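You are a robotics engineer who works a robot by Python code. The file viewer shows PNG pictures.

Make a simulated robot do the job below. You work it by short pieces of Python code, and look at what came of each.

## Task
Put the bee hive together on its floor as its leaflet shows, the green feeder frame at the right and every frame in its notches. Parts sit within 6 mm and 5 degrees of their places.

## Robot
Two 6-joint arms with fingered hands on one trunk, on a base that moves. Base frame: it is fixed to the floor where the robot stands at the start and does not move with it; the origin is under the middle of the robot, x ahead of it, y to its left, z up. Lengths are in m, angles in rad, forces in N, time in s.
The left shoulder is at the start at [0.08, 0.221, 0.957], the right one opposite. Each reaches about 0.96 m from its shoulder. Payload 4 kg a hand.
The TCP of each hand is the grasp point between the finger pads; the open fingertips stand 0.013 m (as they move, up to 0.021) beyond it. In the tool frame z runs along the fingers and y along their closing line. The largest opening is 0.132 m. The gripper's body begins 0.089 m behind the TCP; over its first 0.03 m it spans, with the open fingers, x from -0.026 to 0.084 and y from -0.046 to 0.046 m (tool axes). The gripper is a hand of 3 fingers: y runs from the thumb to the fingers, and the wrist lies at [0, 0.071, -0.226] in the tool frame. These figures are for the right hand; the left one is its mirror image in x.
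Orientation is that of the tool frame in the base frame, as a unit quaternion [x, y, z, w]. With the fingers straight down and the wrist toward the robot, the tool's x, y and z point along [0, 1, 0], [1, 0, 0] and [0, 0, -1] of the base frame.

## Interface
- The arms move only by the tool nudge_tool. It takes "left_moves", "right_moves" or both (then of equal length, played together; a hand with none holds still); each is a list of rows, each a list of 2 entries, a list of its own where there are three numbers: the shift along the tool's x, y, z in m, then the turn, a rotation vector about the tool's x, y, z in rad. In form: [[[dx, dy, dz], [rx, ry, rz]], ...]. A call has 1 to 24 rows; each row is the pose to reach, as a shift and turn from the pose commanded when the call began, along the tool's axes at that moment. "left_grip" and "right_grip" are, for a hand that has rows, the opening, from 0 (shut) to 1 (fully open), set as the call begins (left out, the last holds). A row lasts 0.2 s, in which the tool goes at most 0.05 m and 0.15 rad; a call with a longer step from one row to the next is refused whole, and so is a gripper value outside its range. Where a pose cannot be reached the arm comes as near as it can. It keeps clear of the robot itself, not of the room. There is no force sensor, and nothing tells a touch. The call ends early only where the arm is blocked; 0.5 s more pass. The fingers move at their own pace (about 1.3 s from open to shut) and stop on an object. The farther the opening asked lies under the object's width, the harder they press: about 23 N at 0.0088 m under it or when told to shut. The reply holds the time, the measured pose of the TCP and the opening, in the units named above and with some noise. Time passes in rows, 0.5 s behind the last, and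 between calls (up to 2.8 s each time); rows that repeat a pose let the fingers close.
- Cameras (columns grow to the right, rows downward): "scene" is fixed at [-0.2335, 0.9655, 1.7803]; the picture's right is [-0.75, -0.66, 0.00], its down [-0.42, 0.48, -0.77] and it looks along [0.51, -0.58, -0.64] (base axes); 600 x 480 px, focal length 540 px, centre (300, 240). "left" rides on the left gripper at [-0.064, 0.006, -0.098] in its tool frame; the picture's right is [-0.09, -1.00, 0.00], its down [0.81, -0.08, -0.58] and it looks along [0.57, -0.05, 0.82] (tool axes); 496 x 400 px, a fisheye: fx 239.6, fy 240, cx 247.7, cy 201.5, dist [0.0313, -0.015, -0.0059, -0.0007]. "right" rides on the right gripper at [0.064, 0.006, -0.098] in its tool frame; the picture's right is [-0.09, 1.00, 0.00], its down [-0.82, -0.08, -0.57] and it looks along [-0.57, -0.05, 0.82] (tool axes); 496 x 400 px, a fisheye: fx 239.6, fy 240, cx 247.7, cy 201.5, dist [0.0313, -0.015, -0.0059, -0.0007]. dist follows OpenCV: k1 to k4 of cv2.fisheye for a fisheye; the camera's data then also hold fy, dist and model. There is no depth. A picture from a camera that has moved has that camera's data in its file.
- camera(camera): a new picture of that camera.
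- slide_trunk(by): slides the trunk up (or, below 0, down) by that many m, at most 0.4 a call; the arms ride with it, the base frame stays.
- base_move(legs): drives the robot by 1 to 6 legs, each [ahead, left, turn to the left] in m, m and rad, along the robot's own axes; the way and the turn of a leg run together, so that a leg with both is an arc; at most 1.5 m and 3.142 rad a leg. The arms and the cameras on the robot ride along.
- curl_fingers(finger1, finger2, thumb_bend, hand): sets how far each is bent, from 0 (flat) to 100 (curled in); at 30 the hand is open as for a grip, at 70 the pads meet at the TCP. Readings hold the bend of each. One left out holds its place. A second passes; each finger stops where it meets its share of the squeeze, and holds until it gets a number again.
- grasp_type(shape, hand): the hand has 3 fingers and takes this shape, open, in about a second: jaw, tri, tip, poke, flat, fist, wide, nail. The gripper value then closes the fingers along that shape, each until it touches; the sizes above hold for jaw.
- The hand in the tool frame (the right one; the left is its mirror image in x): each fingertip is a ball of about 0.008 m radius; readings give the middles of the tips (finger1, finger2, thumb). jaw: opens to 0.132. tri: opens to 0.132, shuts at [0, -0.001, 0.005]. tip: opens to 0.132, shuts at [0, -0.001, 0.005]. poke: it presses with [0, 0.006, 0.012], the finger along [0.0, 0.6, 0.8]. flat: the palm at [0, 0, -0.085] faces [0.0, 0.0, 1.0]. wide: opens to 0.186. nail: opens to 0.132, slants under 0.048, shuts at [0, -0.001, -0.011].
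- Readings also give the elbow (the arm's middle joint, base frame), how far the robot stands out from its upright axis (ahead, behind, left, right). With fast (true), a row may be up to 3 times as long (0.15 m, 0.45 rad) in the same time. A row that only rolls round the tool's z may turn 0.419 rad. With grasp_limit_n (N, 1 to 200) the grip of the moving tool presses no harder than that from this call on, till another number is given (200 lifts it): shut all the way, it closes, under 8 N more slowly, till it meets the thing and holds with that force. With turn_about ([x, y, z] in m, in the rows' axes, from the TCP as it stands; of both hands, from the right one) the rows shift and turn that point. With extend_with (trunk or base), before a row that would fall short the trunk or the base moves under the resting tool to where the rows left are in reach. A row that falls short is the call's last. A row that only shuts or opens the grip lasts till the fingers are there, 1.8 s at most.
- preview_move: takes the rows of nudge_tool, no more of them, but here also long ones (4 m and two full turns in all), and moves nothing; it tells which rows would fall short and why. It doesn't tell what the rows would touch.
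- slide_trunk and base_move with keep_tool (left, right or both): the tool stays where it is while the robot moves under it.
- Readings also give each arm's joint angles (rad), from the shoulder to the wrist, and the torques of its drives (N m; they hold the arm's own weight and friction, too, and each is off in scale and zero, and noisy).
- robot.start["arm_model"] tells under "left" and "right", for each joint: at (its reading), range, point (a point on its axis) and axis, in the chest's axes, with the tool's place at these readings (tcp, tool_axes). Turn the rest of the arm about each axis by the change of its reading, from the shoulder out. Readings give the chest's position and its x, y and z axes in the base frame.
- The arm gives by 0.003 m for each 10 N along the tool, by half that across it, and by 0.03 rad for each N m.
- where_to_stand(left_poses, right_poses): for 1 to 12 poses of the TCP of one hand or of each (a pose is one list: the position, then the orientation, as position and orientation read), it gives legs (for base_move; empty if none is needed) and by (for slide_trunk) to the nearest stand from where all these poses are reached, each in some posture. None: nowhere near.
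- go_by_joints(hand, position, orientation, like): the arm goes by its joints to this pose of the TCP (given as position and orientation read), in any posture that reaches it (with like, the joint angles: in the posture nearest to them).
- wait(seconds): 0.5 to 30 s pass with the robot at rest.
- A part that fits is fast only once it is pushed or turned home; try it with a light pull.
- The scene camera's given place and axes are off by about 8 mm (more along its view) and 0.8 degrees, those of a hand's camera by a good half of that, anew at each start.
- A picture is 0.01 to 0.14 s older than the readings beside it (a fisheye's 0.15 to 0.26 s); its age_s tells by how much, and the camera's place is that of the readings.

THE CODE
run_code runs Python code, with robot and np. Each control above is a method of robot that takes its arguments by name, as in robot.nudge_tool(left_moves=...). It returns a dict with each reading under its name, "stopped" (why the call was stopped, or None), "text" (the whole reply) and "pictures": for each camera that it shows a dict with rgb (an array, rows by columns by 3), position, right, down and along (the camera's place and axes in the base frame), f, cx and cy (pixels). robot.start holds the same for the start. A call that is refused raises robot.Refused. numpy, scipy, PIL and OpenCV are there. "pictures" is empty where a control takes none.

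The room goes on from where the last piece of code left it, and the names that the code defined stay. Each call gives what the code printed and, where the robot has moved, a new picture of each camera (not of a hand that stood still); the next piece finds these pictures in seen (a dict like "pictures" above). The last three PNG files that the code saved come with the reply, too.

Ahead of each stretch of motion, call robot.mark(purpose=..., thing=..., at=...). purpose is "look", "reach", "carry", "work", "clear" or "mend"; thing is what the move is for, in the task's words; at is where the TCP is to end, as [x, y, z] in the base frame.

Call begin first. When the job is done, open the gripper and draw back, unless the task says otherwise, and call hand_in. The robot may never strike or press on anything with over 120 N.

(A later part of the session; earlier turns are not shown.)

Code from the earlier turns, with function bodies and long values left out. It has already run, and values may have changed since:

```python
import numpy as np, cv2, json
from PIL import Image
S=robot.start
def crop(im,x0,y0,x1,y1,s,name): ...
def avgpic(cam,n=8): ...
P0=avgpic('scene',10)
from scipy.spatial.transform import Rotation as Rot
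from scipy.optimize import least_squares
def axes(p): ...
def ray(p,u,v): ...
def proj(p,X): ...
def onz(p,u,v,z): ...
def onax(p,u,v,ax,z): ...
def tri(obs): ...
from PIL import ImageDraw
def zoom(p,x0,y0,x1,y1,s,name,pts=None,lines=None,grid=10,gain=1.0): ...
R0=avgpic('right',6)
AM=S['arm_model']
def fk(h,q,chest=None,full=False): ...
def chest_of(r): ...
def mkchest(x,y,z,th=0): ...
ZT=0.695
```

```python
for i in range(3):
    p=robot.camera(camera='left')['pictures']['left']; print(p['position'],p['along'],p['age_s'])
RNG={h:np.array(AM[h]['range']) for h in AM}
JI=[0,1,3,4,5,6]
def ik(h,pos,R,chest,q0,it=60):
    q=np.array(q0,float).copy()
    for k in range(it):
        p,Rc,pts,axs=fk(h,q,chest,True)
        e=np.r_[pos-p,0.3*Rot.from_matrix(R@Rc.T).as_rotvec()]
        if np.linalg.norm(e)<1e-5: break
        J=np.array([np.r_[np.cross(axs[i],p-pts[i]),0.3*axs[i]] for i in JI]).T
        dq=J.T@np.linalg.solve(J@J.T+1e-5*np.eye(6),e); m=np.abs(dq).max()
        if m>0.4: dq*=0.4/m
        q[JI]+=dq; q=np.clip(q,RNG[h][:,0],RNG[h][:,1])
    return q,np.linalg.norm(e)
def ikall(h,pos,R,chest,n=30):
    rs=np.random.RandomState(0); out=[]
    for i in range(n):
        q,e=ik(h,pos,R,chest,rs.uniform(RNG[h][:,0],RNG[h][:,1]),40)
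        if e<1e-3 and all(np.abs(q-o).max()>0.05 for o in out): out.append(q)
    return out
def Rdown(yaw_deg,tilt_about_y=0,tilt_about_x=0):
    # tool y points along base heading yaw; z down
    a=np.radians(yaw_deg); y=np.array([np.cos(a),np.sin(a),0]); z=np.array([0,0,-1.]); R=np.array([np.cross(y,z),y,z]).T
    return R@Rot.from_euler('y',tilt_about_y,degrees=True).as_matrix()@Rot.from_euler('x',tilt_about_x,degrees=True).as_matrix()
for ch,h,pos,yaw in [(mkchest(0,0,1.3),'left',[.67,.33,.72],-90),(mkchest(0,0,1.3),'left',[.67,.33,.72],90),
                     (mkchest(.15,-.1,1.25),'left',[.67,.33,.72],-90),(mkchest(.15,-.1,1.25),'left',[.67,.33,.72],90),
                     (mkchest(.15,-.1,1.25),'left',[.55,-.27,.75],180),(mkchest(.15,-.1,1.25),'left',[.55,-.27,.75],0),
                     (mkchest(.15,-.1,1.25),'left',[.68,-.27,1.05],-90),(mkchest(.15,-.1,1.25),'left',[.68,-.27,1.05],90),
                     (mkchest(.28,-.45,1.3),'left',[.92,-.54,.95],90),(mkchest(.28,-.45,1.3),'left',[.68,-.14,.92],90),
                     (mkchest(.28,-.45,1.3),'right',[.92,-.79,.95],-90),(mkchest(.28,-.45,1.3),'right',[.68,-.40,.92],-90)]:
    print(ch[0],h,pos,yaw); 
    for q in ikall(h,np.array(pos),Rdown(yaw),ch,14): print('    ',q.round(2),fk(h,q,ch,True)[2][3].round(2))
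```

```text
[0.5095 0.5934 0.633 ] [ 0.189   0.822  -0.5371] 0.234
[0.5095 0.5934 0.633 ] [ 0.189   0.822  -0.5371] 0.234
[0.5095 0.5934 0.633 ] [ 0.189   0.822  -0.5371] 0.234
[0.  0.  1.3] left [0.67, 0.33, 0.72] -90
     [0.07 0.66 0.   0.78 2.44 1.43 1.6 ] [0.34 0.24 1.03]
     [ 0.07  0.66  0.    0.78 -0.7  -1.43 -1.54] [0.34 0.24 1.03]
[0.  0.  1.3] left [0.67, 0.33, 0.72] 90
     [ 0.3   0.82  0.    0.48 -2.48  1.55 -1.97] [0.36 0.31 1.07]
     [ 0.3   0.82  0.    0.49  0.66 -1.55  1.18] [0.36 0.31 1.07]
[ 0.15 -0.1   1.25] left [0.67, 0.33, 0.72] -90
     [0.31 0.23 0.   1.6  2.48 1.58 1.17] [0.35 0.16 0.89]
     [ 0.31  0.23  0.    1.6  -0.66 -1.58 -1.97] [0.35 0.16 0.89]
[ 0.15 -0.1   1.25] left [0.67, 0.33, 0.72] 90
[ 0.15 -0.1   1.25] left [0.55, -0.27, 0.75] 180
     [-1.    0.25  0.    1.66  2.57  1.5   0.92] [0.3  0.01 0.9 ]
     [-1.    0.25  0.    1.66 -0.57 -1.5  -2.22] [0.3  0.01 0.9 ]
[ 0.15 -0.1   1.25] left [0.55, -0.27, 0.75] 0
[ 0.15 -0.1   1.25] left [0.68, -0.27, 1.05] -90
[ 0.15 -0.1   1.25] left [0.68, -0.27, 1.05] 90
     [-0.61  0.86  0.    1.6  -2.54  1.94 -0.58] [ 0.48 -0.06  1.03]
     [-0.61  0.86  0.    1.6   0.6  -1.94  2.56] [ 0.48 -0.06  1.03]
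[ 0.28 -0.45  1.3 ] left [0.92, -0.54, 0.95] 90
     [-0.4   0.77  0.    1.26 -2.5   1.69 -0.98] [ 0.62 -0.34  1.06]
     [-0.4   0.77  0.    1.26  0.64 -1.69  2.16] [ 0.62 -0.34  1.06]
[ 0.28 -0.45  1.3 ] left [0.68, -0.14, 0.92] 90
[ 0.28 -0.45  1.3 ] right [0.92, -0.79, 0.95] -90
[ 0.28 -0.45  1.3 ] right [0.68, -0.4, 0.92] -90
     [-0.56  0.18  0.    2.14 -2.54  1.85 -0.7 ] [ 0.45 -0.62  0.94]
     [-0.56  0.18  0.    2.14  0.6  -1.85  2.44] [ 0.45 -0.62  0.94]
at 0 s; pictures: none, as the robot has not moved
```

```python
BL=onz(P0,246,155.5,.865); BR=onz(P0,326.5,109.5,.865); print(BL,BR)
def f(x):
    d=np.array([x[0],0.03*x[0],x[1]]); return np.r_[proj(P0,BL+d)-[202,62],proj(P0,BR+d)-[293,26]]
s=least_squares(f,[.1,.2]); print(s.x,s.fun)
Z0={h:fk(h,np.zeros(7),None,True) for h in AM}
WT={h:Z0[h][1].T@(Z0[h][2][5]-Z0[h][0]) for h in AM}; print(WT)
def ikan(h,pos,R,chest,branch=-1,refine=True):
    c,C=chest; p0,R0_,pts,axs=Z0[h]
    W=C.T@(pos+R@WT[h]-c); d=W-pts[1]
    a=np.arctan2(d[1],d[0]); r=np.hypot(d[0],d[1])
    u=pts[3]-pts[1]; v=pts[5]-pts[3]; l1=np.hypot(u[0],u[2]); l2=np.hypot(v[0],v[2]); a1=np.arctan2(u[0],-u[2]); a2=np.arctan2(v[0],-v[2])
    D=np.hypot(r,d[2]); cs=(D*D-l1*l1-l2*l2)/(2*l1*l2)
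    if cs>1: return None
    g=np.arccos(cs); t1=np.arctan2(r,-d[2])-np.arctan2(l2*np.sin(g),l1+l2*np.cos(g))
    q2=t1-a1; q4=t1+g-a2-q2
    Rf=Rot.from_euler('z',a).as_matrix()@Rot.from_euler('y',-(q2+q4)).as_matrix()
    M=Rf.T@(C.T@R)@R0_.T
    e=Rot.from_matrix(M).as_euler('ZYZ'); q5,q6,q7=e[0],-e[1],e[2]
    if branch>0: q5,q6,q7=q5+np.pi,-q6,q7+np.pi
    w=lambda x:(x+np.pi)%(2*np.pi)-np.pi
    sg=1 if h=='left' else -1
    return np.array([sg*a,q2,0,q4,sg*w(q5),q6,sg*w(q7)])
def margin(h,q):
    if q is None: return -9
    return min(np.minimum(q-RNG[h][:,0],RNG[h][:,1]-q)[JI])
for h in AM:
    q=ikan(h,np.array([.67,.33 if h=='left' else -.33,.72]),Rdown(-90 if h=='left' else 90),mkchest(0,0,1.3)); print(q,fk(h,q,mkchest(0,0,1.3)))
ch=mkchest(0,0,1.337)
for x in (.72,.76,.8):
  for t in (-20,-30):
    R=Rdown(90,t); q=ikan('right',np.array([x,-.2,1.08]),R,ch); print(x,t,R[:,2],q,margin('right',q))
```

```text
[ 0.9127 -0.0831  0.865 ] [ 0.9234 -0.5178  0.865 ]
[0.1629 0.2732] [ 0.3809 -0.14   -0.3716  0.1085]
{'left': array([ 0.    ,  0.0707, -0.2256]), 'right': array([-0.    ,  0.0708, -0.2257])}
[ 0.0667  0.6573  0.      0.7801 -0.7081 -1.4272 -1.5351] (array([0.6705, 0.3312, 0.7204]), array([[ 1.    ,  0.0007,  0.0021],
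       [ 0.0007, -1.    ,  0.0041],
       [ 0.0021, -0.004 , -1.    ]]))
[ 0.0629  0.6556  0.      0.7849 -0.7078 -1.4298 -1.5342] (array([ 0.6709, -0.33  ,  0.7201]), array([[-1.    , -0.0007,  0.0039],
       [-0.0007,  1.    , -0.0019],
       [-0.0039, -0.0019, -1.    ]]))
0.72 -20 [ 0.342  -0.     -0.9397] [-0.1624  0.7743  0.      1.5088 -0.8117 -1.9305 -1.7186] 0.07661517480769198
0.72 -30 [ 0.5   -0.    -0.866] [-0.1731  0.6708  0.      1.6556 -0.8129 -1.8334 -1.6287] 0.1736940723673337
0.76 -20 [ 0.342  -0.     -0.9397] [-0.1519  0.8699  0.      1.3148 -0.7835 -1.8558 -1.6504] 0.1513700586961535
0.76 -30 [ 0.5   -0.    -0.866] [-0.1612  0.7589  0.      1.4818 -0.7922 -1.7674 -1.5719] 0.23973411477589734
0.8 -20 [ 0.342  -0.     -0.9397] [-0.1426  0.9833  0.      1.0832 -0.7599 -1.7655 -1.5714] 0.24162852187331674
0.8 -30 [ 0.5   -0.    -0.866] [-0.1508  0.858   0.      1.2841 -0.7759 -1.6916 -1.5075] 0.3155592861322585
at 0 s; pictures: none, as the robot has not moved
```

```python
ST={'r':S}; LOG=[]; CMD={}
def pose(h,r=None):
    r=r or ST['r']; return np.array(r[h+'_position'],float),Rot.from_quat(r[h+'_orientation']).as_matrix()
def upd(r,quiet=False):
    ST['r']=r; LOG.append(r)
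    if not quiet:
        print('t',r['time'],'stopped',r['stopped'],'base',r['robot x, y, heading'],'chest',r['chest position'])
        for h in ('left','right'):
            p,R=pose(h,r); print(' ',h,p,'y',R[:,1].round(3),'z',R[:,2].round(3),'w',r[h+'_width'],'q',np.round(r[h+'_joint angles'],2))
    return r
robot.mark(purpose='reach',thing='red entrance block (raise the trunk over the bench)',at=[0.533,0.685,0.947])
r=upd(robot.slide_trunk(by=0.38)); print(r['text'])
```

```text
t 2.7 stopped None base [-0.0017, -0.0018, -0.001] chest [0.0042, 0.002, 1.1266]
  left [0.5327 0.6859 0.7375] y [ 0.94  -0.064  0.334] z [ 0.335  0.342 -0.878] w 0.1319 q [ 0.72  0.65  0.    1.35 -0.53 -2.01 -0.82]
  right [ 0.2691 -0.2063  1.167 ] y [ 1.     0.    -0.003] z [-0.003  0.    -1.   ] w 0.132 q [-0.05  1.31  0.    2.28 -0.04  1.99  0.03]
time: 2.7
left_position: [0.5327, 0.6859, 0.7375]
left_orientation: [0.686, 0.684, 0.247, -0.003]
left_width: 0.1319
left_shape: jaw
left_bend: [30.0, 30.0, 30.0]
left_fingertips: [[-0.0114, 0.0743, 0.0047], [0.0112, 0.0739, 0.0051], [0.0003, -0.075, 0.0037]]
left_joint angles: [0.716, 0.651, 0.0, 1.353, -0.531, -2.014, -0.82]
left_joint torques: [-2.66, 31.5, 0.15, 7.37, -0.12, -0.27, -0.35]
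left_elbow: [0.2736, 0.3886, 0.8522]
right_position: [0.2691, -0.2063, 1.167]
right_orientation: [0.707, 0.707, -0.001, -0.001]
right_width: 0.132
right_shape: jaw
right_bend: [30.0, 30.0, 30.0]
right_fingertips: [[0.0126, 0.0745, 0.0046], [-0.0127, 0.0739, 0.0051], [0.0001, -0.0744, 0.0039]]
right_joint angles: [-0.054, 1.314, 0.0, 2.279, -0.037, 1.993, 0.026]
right_joint torques: [-1.07, 20.06, -0.3, -2.36, -0.26, -0.53, 0.12]
right_elbow: [0.4524, -0.1984, 1.0704]
right hand out of reach, approached as far as the arm can: row 1 (row 1: the arm would meet the robot's body; short by 0.209 m and 0.0 rad)
trunk travel left (down, up): [-0.381, 0.459]
robot x, y, heading: [-0.0017, -0.0018, -0.001]
stands out: [0.616, 0.29, 0.706, 0.295]
chest position: [0.0042, 0.002, 1.1266]
chest axes: [[1.0, 0.0, -0.0031], [0.0, 1.0, -0.0012], [0.0031, 0.0012, 1.0]]
at 3 s; pictures: scene, right, left
```

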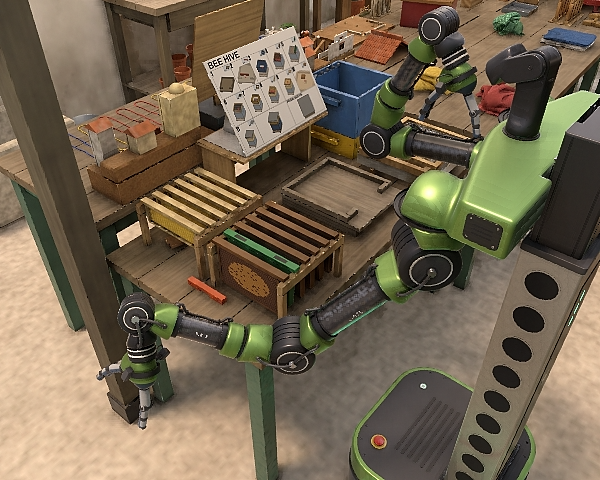

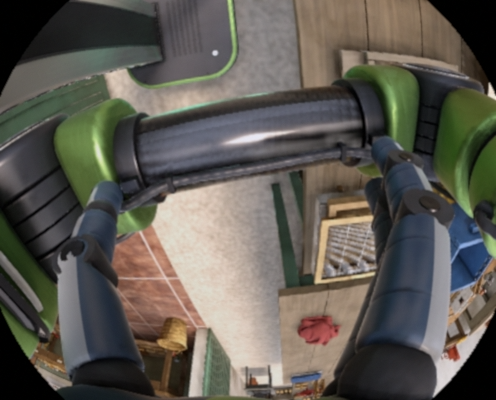

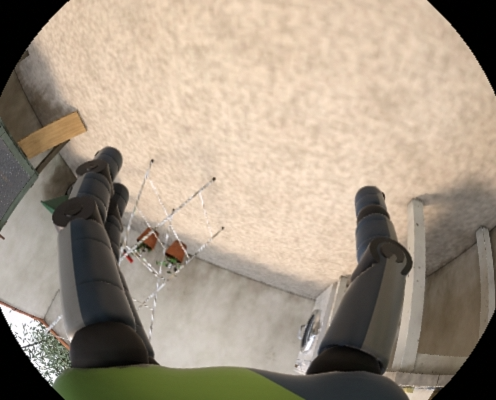

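```python
R1=avgpic('right',6); P1=avgpic('scene',6)
zoom(R1,290,160,400,300,8,'a.png')
zoom(P1,270,100,480,250,6,'b.png')
ch=chest_of(ST['r'])
for x,z,t in [(.68,1.05,-35),(.70,1.02,-35),(.72,1.05,-40),(.72,1.0,-30),(.70,1.05,-45)]:
    R=Rdown(90,t); q=ikan('right',np.array([x,-.3,z]),R,ch); print(x,z,t,q,margin('right',q),fk('right',q,ch,True)[2][3])
q0=np.array(ST['r']['right_joint angles']); q=ikan('right',np.array([.72,-.3,1.02]),Rdown(90,-35),ch)
for s in np.linspace(0,1,9):
    p,R,pts,_=fk('right',q0+(q-q0)*s,ch,True); print(p,R[:,2],pts[3])
```

```text
0.68 1.05 -35 [ 0.0201  0.9067  0.      1.8927 -0.7838 -2.022  -2.0021] -0.014903077384001762 [ 0.4    -0.2263  0.9254]
0.7 1.02 -35 [ 0.0192  0.8622  0.      1.8401 -0.7546 -1.9526 -1.9281] 0.05457702216533211 [ 0.3908 -0.2259  0.9114]
0.72 1.05 -40 [ 0.0191  0.9092  0.      1.8114 -0.7362 -1.903  -1.8769] 0.10417050859784838 [ 0.4006 -0.226   0.9262]
0.72 1.0 -30 [ 0.0179  0.8966  0.      1.7022 -0.7523 -1.94   -1.9167] 0.06709535584564219 [ 0.398  -0.2256  0.9222]
0.7 1.05 -45 [ 0.0205  0.8339  0.      1.9481 -0.7283 -1.8845 -1.8578] 0.12267196289292226 [ 0.3846 -0.2261  0.9028]
[ 0.2677 -0.2063  1.1668] [ 0.0004 -0.0006 -1.    ] [ 0.4532 -0.1998  1.0681]
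[ 0.1884 -0.168   1.2422] [-0.5609  0.211  -0.8005] [ 0.4498 -0.2033  1.0485]
[ 0.1861 -0.1288  1.3699] [-0.8517  0.4475 -0.2728] [ 0.4453 -0.2068  1.0292]
[ 0.2811 -0.1086  1.4927] [-0.7081  0.615   0.3471] [ 0.4397 -0.2103  1.0101]
[ 0.4497 -0.1222  1.5492] [-0.1816  0.631   0.7543] [ 0.4331 -0.2136  0.9913]
[ 0.6316 -0.17    1.5037] [0.4705 0.4797 0.7406] [ 0.4255 -0.2169  0.9729]
[ 0.7581 -0.2346  1.365 ] [0.92   0.2354 0.3132] [ 0.4169 -0.22    0.9549]
[ 0.7865 -0.287   1.1822] [ 0.9507  0.033  -0.3084] [ 0.4074 -0.223   0.9374]
[ 0.7207 -0.3006  1.0206] [ 0.5767 -0.0021 -0.8169] [ 0.3969 -0.2257  0.9204]
at 3 s; pictures: a.png, b.png
```

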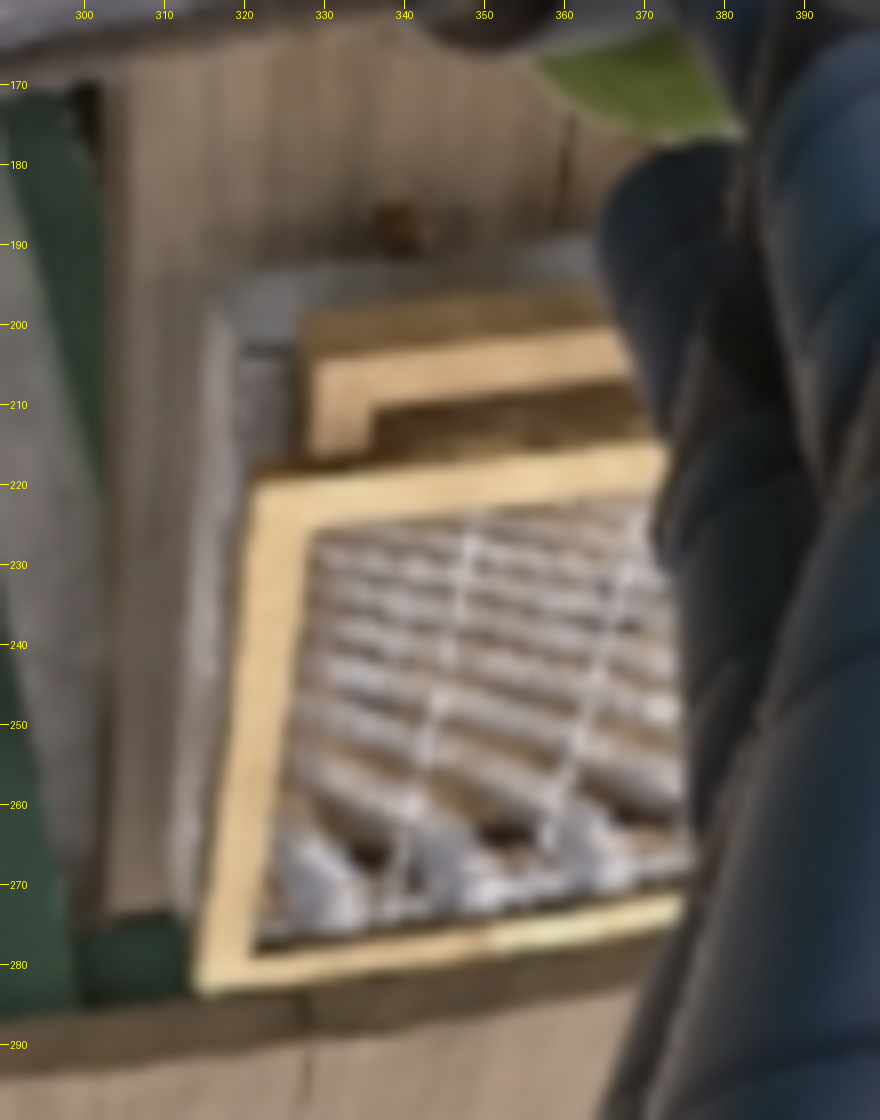

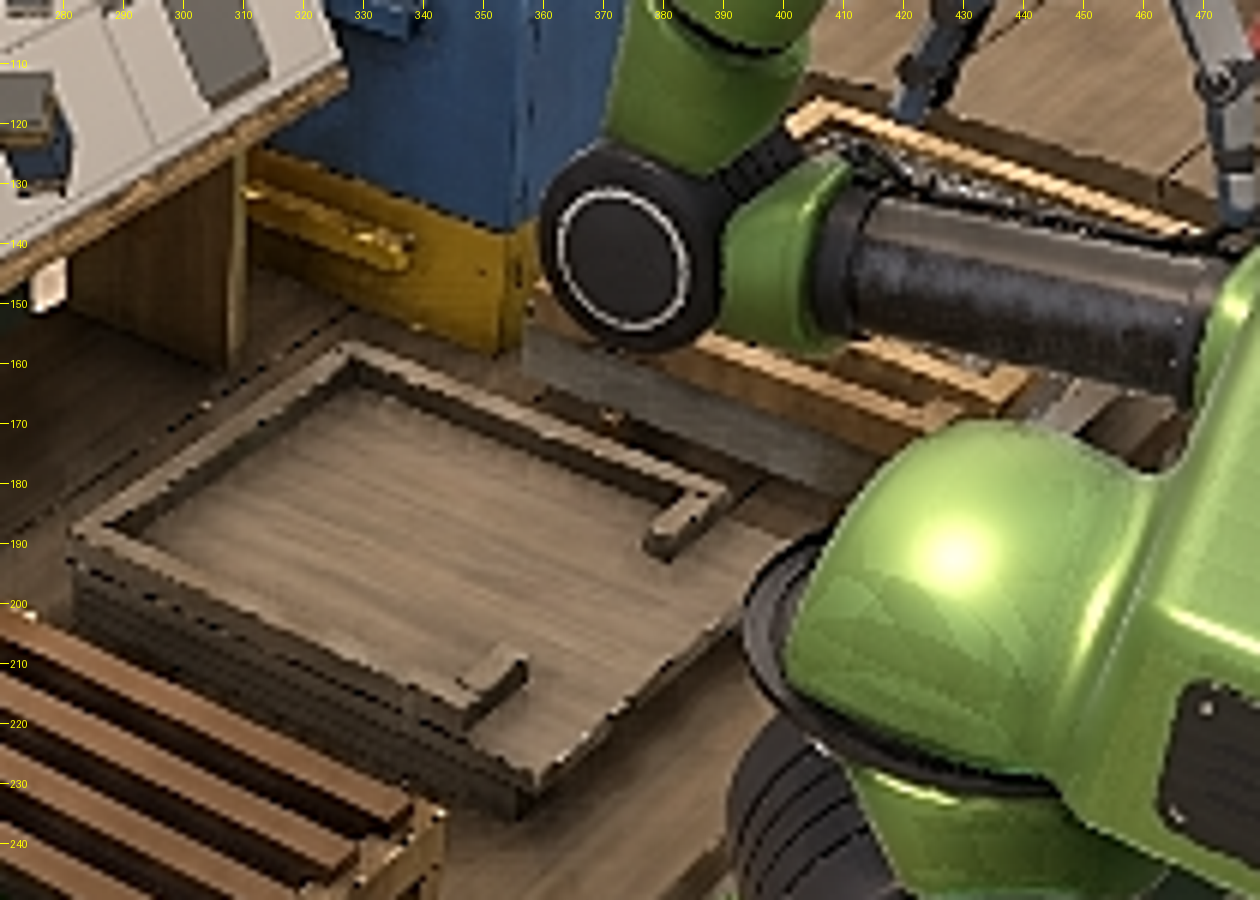

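```python
print(onz(R1,339,187,.70),onz(R0,362,230,.70),onz(P1,371,168,.71),tri([(R0,362,230),(R1,339,187)]))
ch=chest_of(ST['r'])
for x,y,z,t in [(.68,-.3,1.02,30),(.70,-.3,1.02,30),(.72,-.3,1.02,30),(.72,-.3,1.02,25),(.72,-.3,1.02,35)]:
    R=Rdown(-90,t); q=ikan('right',np.array([x,y,z]),R,ch); print(x,z,t,R[:,2],q,margin('right',q),fk('right',q,ch,True)[2][3])
pos=np.array([.72,-.3,1.02]); R=Rdown(-90,35); q=ikan('right',pos,R,ch)
robot.mark(purpose='reach',thing='blue brood box (unfold the right arm)',at=pos.tolist())
try:
    r=upd(robot.go_by_joints(hand='right',position=pos.tolist(),orientation=Rot.from_matrix(R).as_quat().tolist(),like=q.tolist())); print(r['text'])
except robot.Refused as e: print('refused',e)
```

```text
[ 0.5053 -0.5143  0.7   ] [ 0.5148 -0.5294  0.7   ] [ 0.6924 -0.5017  0.71  ] (array([ 0.4861, -0.4831,  0.7474]), [array([-0.,  0.]), array([ 0., -0.])])
0.68 1.02 30 [ 0.5    0.    -0.866] [ 0.3015  0.913   0.      1.7587  1.0145 -2.106   1.872 ] -0.09883025739549511 [ 0.3869 -0.3149  0.9274]
0.7 1.02 30 [ 0.5    0.    -0.866] [ 0.2903  0.9419  0.      1.6821  0.9833 -2.0757  1.8291] -0.06852220327275838 [ 0.3934 -0.3131  0.9368]
0.72 1.02 30 [ 0.5    0.    -0.866] [ 0.2798  0.9731  0.      1.6018  0.9544 -2.0434  1.7868] -0.036267336216721624 [ 0.3999 -0.3114  0.947 ]
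0.72 1.02 25 [ 0.4226  0.     -0.9063] [ 0.2713  1.0213  0.      1.5213  0.9523 -2.0857  1.8247] -0.07861357087004395 [ 0.4086 -0.3109  0.9632]
0.72 1.02 35 [ 0.5736  0.     -0.8192] [ 0.2884  0.9244  0.      1.6756  0.956  -1.9962  1.7441] 0.010938199254059588 [ 0.3903 -0.3116  0.9311]
refused it found no way there; nothing moved
at 3 s; pictures: scene
```

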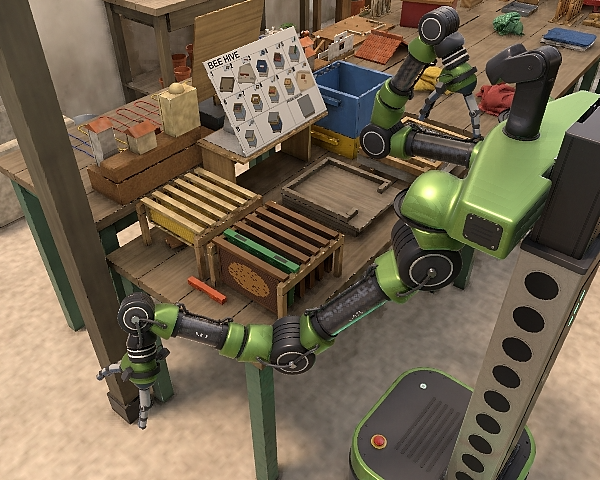

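```python
def rel_rows(poses,p0,R0):
    return [[(R0.T@(p-p0)).tolist(),Rot.from_matrix(R0.T@R).as_rotvec().tolist()] for p,R in poses]
def plen(poses):
    dp=[np.linalg.norm(poses[i+1][0]-poses[i][0]) for i in range(len(poses)-1)]
    dr=[Rot.from_matrix(poses[i][1].T@poses[i+1][1]).magnitude() for i in range(len(poses)-1)]
    return np.array(dp),np.array(dr)
q0=np.array(ST['r']['right_joint angles'])
for br in (1,-1):
    pos=np.array([.74,-.3,1.02]); R=Rdown(-90,38); q=ikan('right',pos,R,ch,br); print(q)
    P=[fk('right',q0+(q-q0)*s,ch) for s in np.linspace(0,1,25)]
    dp,dr=plen(P); print(dp.sum(),dr.sum())
    for p,Rr in P[::3]: print('   ',p,Rr[:,2])
    p0,R0_=fk('right',q0,ch)
    try: print(robot.preview_move(right_moves=rel_rows(P[1:],p0,R0_))['text'])
    except robot.Refused as e: print('refused',e)
```

```text
[ 0.2828  0.9264  0.      1.6377 -2.2078  1.9332 -1.4633]
0.6793306341041382 2.1187391390428734
    [ 0.2677 -0.2063  1.1668] [ 0.0004 -0.0006 -1.    ]
    [ 0.2874 -0.154   1.1772] [-0.0937  0.2317 -0.9683]
    [ 0.3326 -0.1104  1.1898] [-0.0848  0.4394 -0.8943]
    [ 0.4001 -0.0839  1.1968] [ 0.0176  0.5838 -0.8117]
    [ 0.482  -0.0806  1.1915] [ 0.1817  0.638  -0.7483]
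    [ 0.5675 -0.1032  1.1702] [ 0.3631  0.5918 -0.7197]
    [ 0.6451 -0.1507  1.1324] [ 0.5165  0.4534 -0.7264]
    [ 0.7048 -0.2184  1.0807] [ 0.6068  0.2466 -0.7556]
    [ 0.7401 -0.2993  1.0203] [ 0.6172  0.0038 -0.7868]
every row is in reach
right fingertips at the last pose, as now bent (base frame): [[0.754, -0.374, 1.025], [0.735, -0.374, 1.01], [0.744, -0.225, 1.019]]
[ 0.2828  0.9264  0.      1.6377  0.9338 -1.9332  1.6783]
1.3643284874399917 5.307209993428085
    [ 0.2677 -0.2063  1.1668] [ 0.0004 -0.0006 -1.    ]
    [ 0.1918 -0.2584  1.247 ] [-0.5671 -0.2224 -0.7931]
    [ 0.1942 -0.3079  1.379 ] [-0.8624 -0.4373 -0.2551]
    [ 0.2939 -0.3425  1.5022] [-0.7276 -0.5807  0.3652]
    [ 0.4657 -0.355   1.5544] [-0.2151 -0.6087  0.7637]
    [ 0.6489 -0.3457  1.5032] [ 0.4278 -0.5132  0.7441]
    [ 0.7763 -0.3226  1.3612] [ 0.8873 -0.3279  0.3242]
    [ 0.8059 -0.3008  1.1797] [ 0.9516 -0.1249 -0.2808]
    [ 0.7401 -0.2993  1.0202] [ 0.6173  0.0037 -0.7867]
right hand would fall short: row 1, 2, 3, 4, 5, 6, 7, 15 (row 1: the arm would meet the robot's body; short by 0.004 m and 0.017 rad; another posture of the arm reaches the last pose; with extend_with the robot looks for a place from which the rows are in reach)
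right fingertips at the last pose, as now bent (base frame): [[0.754, -0.374, 1.025], [0.735, -0.374, 1.01], [0.744, -0.225, 1.019]]
at 3 s; pictures: scene
```

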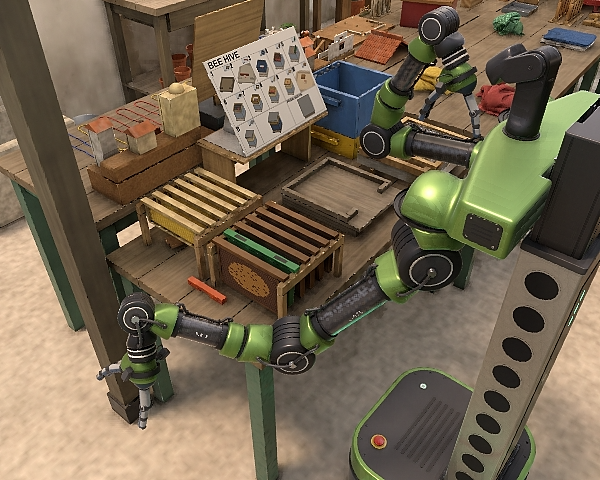

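```python
from scipy.spatial.transform import Slerp
def timing(n,e=0.25):
    # fractions 0..1 at rows 1..n, with short ease in/out
    t=(np.arange(400)+.5)/400; v=np.minimum(1,np.minimum(t,1-t)/e+0.25); c=np.r_[0,np.cumsum(v)]; c/=c[-1]
    return np.interp(np.arange(1,n+1)/n,np.linspace(0,1,401),c)
def resample(paths,vmax=0.045,wmax=0.135,nmin=2,nmax=24,slow=None):
    # paths: {hand: dense list of (p,R)} of equal length -> common row timing
    N=len(next(iter(paths.values()))); cost=np.zeros(N-1)
    for h,P in paths.items():
        dp,dr=plen(P); vm=vmax if slow is None else np.array([slow(h,i,P[i][0]) for i in range(N-1)])
        cost=np.maximum(cost,np.maximum(dp/vm,dr/wmax))
    cost+=1e-9; c=np.r_[0,np.cumsum(cost)]
    n=max(nmin,int(np.ceil(c[-1]*1.13)))
    while True:
        fr=timing(n,min(0.25,3/n))
        if (np.diff(np.r_[0,fr])*c[-1]).max()<=1.05 or n>200: break
        n+=1
    idx=np.interp(fr*c[-1],c,np.arange(N)); out={}
    for h,P in paths.items():
        pp=np.array([p for p,_ in P]); sl=Slerp(np.arange(N),Rot.from_matrix([R for _,R in P]))
        out[h]=[(np.array([np.interp(i,np.arange(N),pp[:,k]) for k in range(3)]),sl(min(i,N-1)).as_matrix()) for i in idx]
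    return out
def send(rows,starts,grips={},quiet=False,**kw):
    a={h+'_moves':rel_rows(rows[h],*starts[h]) for h in rows}
    for h,g in grips.items(): a[h+'_grip']=float(g)
    r=upd(robot.nudge_tool(**a,**kw),quiet)
    extra=[l for l in r['text'].split('\n') if ':' not in l or 'short' in l or 'reach' in l or 'block' in l]
    if extra: print('   !!',extra)
    return r
pos=np.array([.74,-.3,1.02]); R=Rdown(-90,38); q=ikan('right',pos,R,ch,1)
P=[fk('right',q0+(q-q0)*s,ch) for s in np.linspace(0,1,101)]
rows=resample({'right':P}); print(len(rows['right']))
robot.mark(purpose='reach',thing='blue brood box (unfold the right arm)',at=pos.tolist())
r=send(rows,{'right':P[0]})
if r['stopped'] is None and np.linalg.norm(pose('right')[0]-pos)<0.02:
    R2=avgpic('right',5)
    robot.mark(purpose='reach',thing='red entrance block (raise the trunk over the bench)',at=[0.533,0.685,0.947])
    r=upd(robot.slide_trunk(by=0.21))
    zoom(R2,0,0,496,400,2.4,'a.png',grid=20)
```

```text
20
t 7.9 stopped None base [-0.0017, -0.0018, -0.001] chest [0.0036, 0.0009, 1.128]
  left [0.5321 0.686  0.738 ] y [ 0.941 -0.062  0.333] z [ 0.333  0.344 -0.878] w 0.1319 q [ 0.72  0.65  0.    1.35 -0.53 -2.02 -0.82]
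  right [ 0.7407 -0.3004  1.0229] y [ 0. -1.  0.] z [ 0.618  0.    -0.786] w 0.132 q [ 0.28  0.93  0.    1.64 -2.21  1.94 -1.46]
t 10.8 stopped None base [-0.0017, -0.0018, -0.001] chest [0.0037, 0.0005, 1.3372]
  left [0.5309 0.6859 0.9467] y [ 0.941 -0.062  0.331] z [ 0.332  0.342 -0.879] w 0.1319 q [ 0.72  0.65  0.    1.36 -0.53 -2.02 -0.82]
  right [ 0.7404 -0.2997  1.2323] y [ 0.004 -1.     0.001] z [ 0.615  0.001 -0.789] w 0.132 q [ 0.28  0.93  0.    1.64 -2.21  1.94 -1.46]
at 11 s; pictures: scene, right, left, a.png
```

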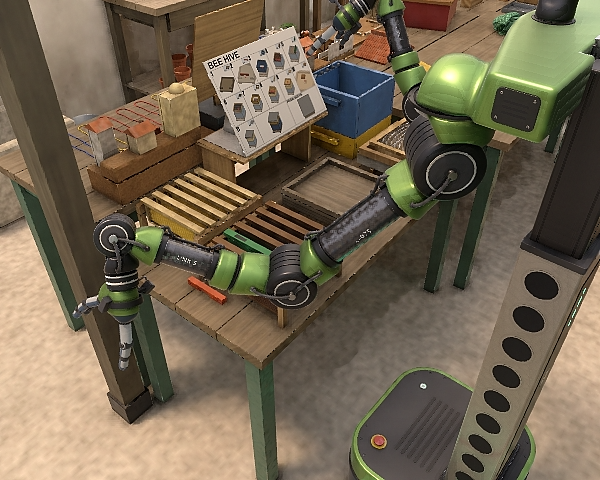

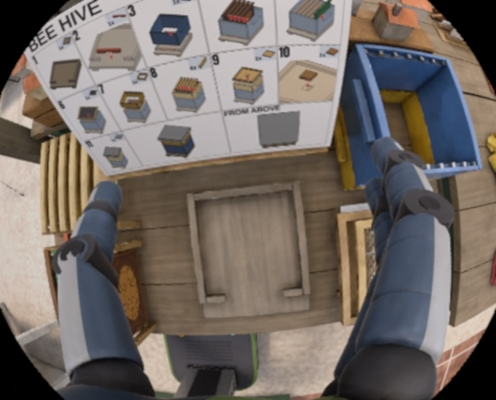

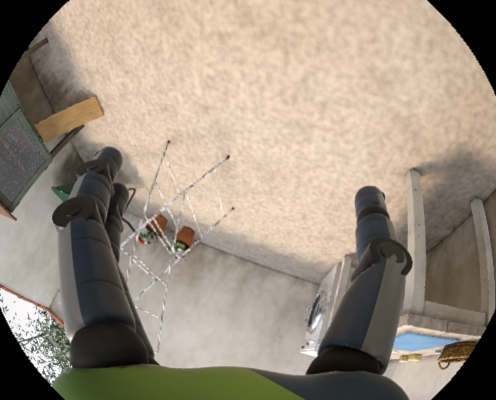

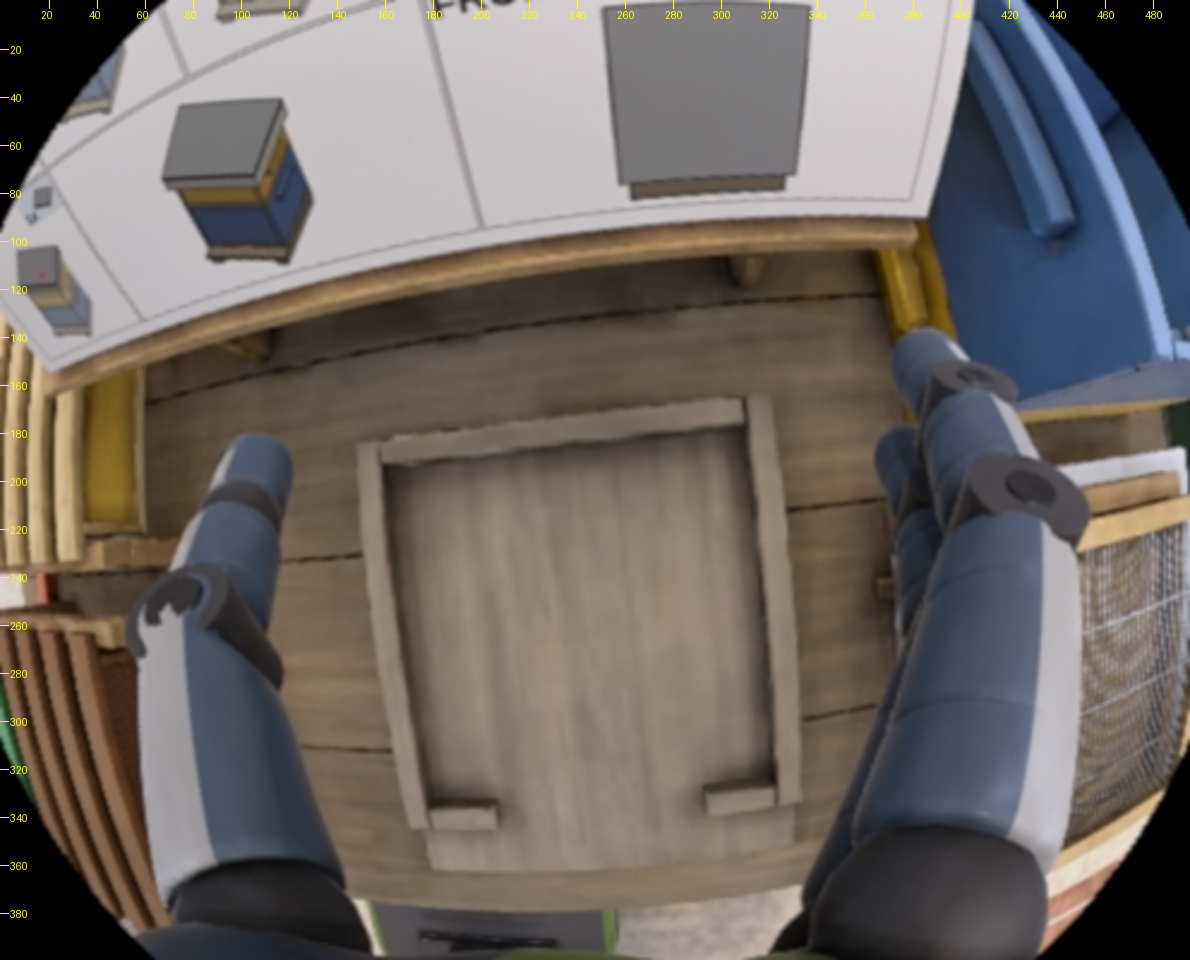

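```python
R3=avgpic('right',10); P2=avgpic('scene',6)
def ortho(p,o,ex,ey,W,Hh,res,name=None,gain=1):
    a,b=np.meshgrid(np.arange(int(W/res))*res,np.arange(int(Hh/res))*res)
    X=np.asarray(o)+a[...,None]*np.asarray(ex)+b[...,None]*np.asarray(ey)
    uv=proj(p,X).astype(np.float32); im=cv2.remap(p['rgb'],uv[...,0],uv[...,1],cv2.INTER_CUBIC)
    if gain!=1: im=np.clip(255*(im/255.)**(1/gain),0,255).astype(np.uint8)
    if name: Image.fromarray(im).save(name)
    return im
up=np.array([.163,0,.273]); up/=np.linalg.norm(up)
TL=BL+up*.33+np.array([0,.03,0])
im=ortho(R3,TL,[0,-1,0],-up,.48,.35,.00033,'a.png')
im=ortho(R3,TL-up*0.03,[0,-1,0],-up,.27,.22,.0002,'b.png')
im=ortho(R3,TL-up*0.02+[0,-.2,0],[0,-1,0],-up,.27,.22,.0002,'c.png')
```

```text
at 11 s; pictures: a.png, b.png, c.png
```

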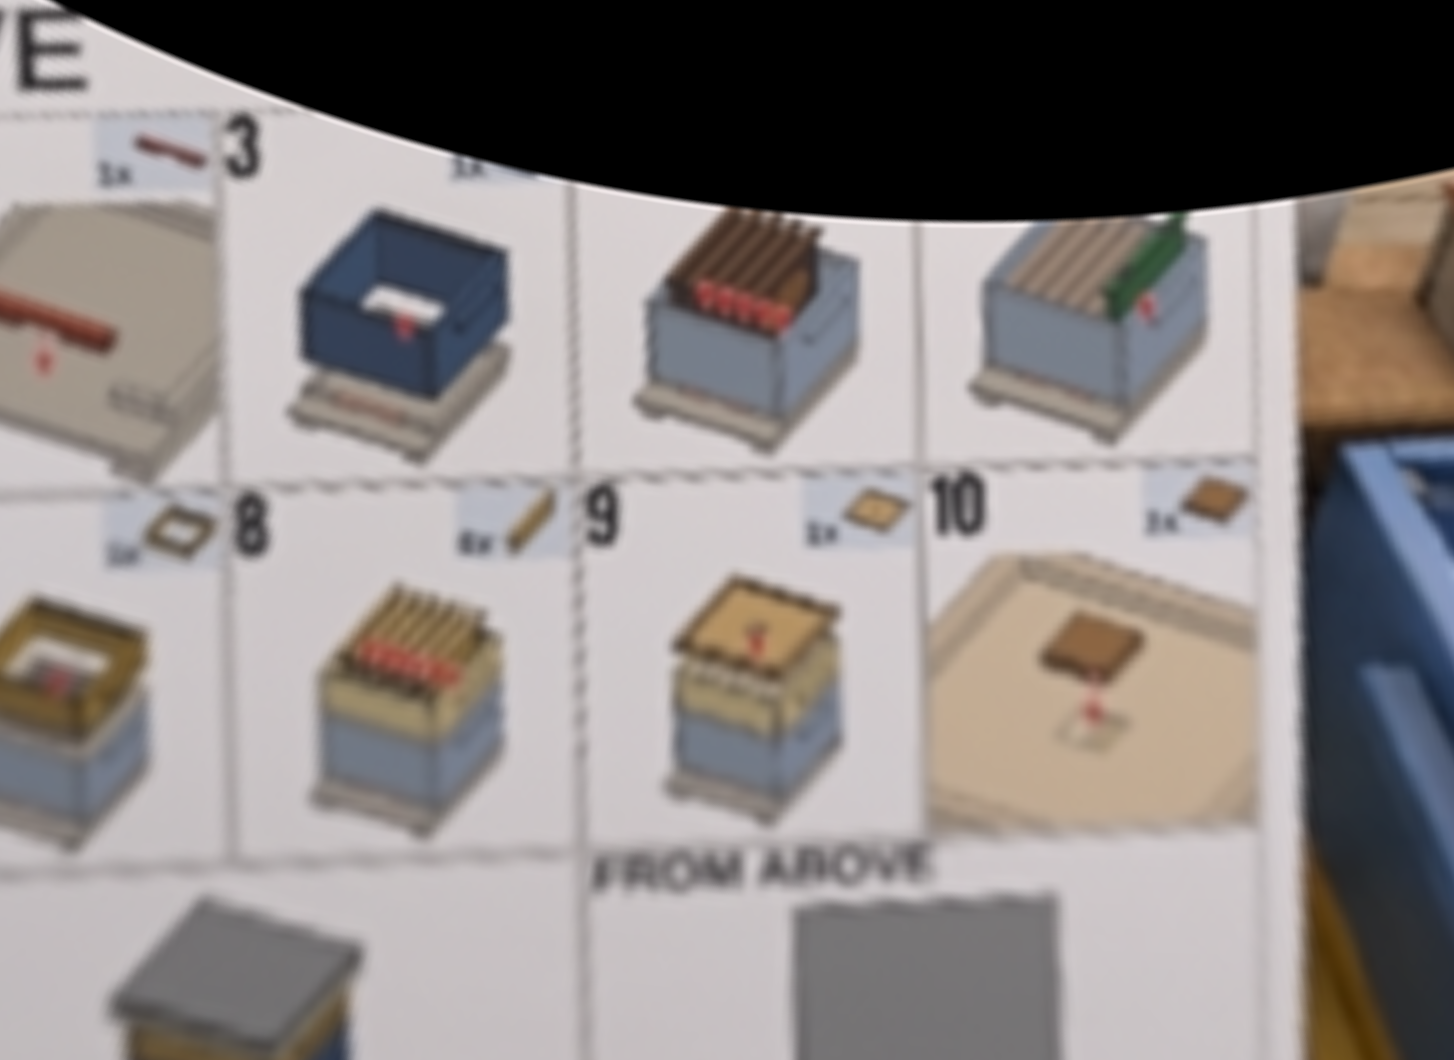

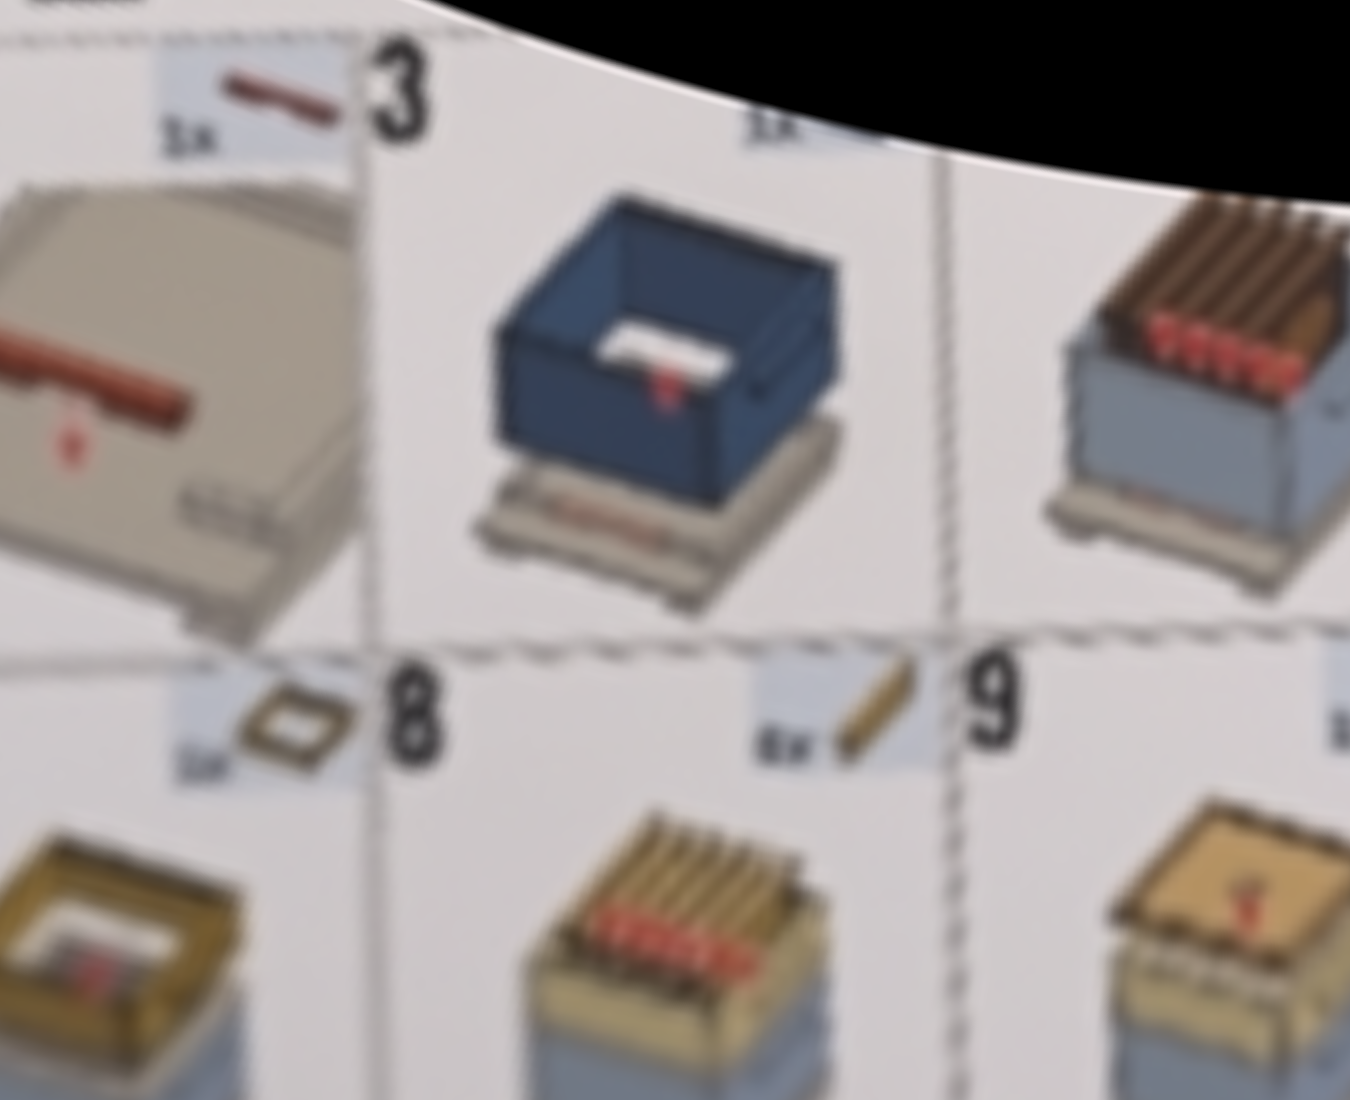

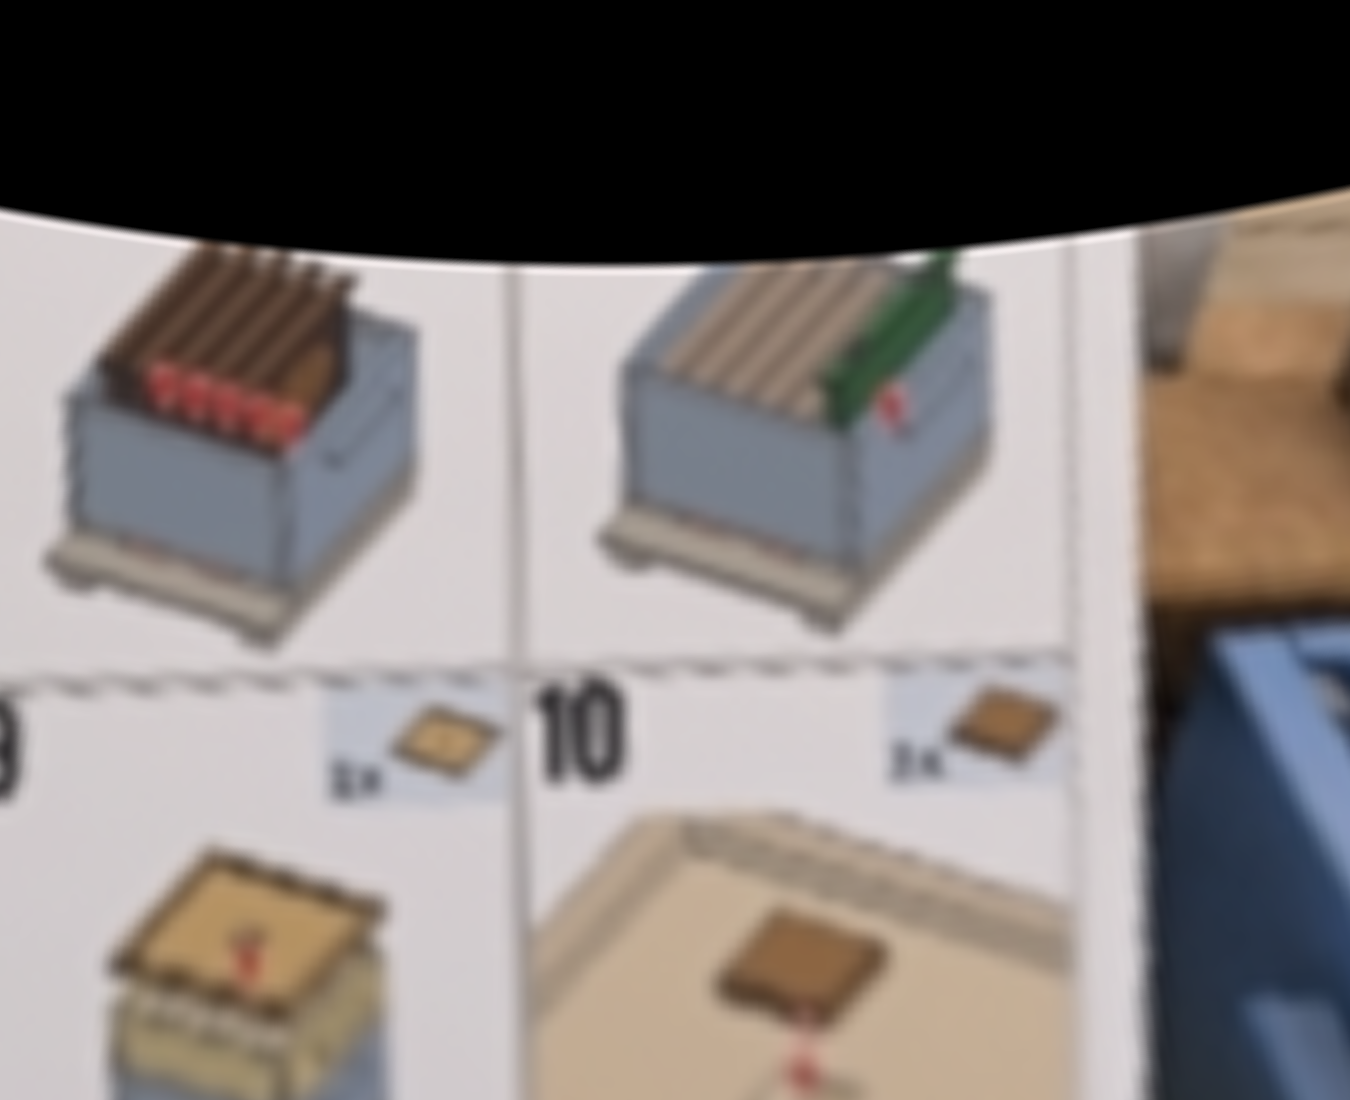

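```python
def top(p,z,x0,x1,y0,y1,res,name,gain=1,step=0.02,marks=None,segs=None):
    im=ortho(p,[x1,y1,z],[0,-1,0],[-1,0,0],y1-y0,x1-x0,res,None,gain); I=Image.fromarray(im); D=ImageDraw.Draw(I)
    f=lambda x,y:((y1-y)/res+.5,(x1-x)/res+.5)
    for x in np.arange(np.ceil(x0/step)*step,x1,step):
        D.text((2,f(x,0)[1]-5),'%.3f'%x,fill='yellow')
        for y in np.arange(np.ceil(y0/step)*step,y1,step):
            a,b=f(x,y); D.line([(a-2,b),(a+2,b)],fill='yellow'); D.line([(a,b-2),(a,b+2)],fill='yellow')
    for y in np.arange(np.ceil(y0/step)*step,y1,step): D.text((f(0,y)[0]-14,2),'%.3f'%y,fill='yellow')
    for m in (marks if marks is not None else []):
        a,b=f(m[0],m[1]); D.ellipse([a-3,b-3,a+3,b+3],outline='cyan')
    for A,B in (segs or []): D.line([f(*A[:2]),f(*B[:2])],fill='magenta')
    if name: I.save(name)
    return I
zoom(R2,135,150,350,375,5.5,'a.png')
zoom(R3,175,165,325,330,7.5,'b.png')
zoom(R3,325,30,496,210,7,'c.png')
```

```text
at 11 s; pictures: a.png, b.png, c.png
```

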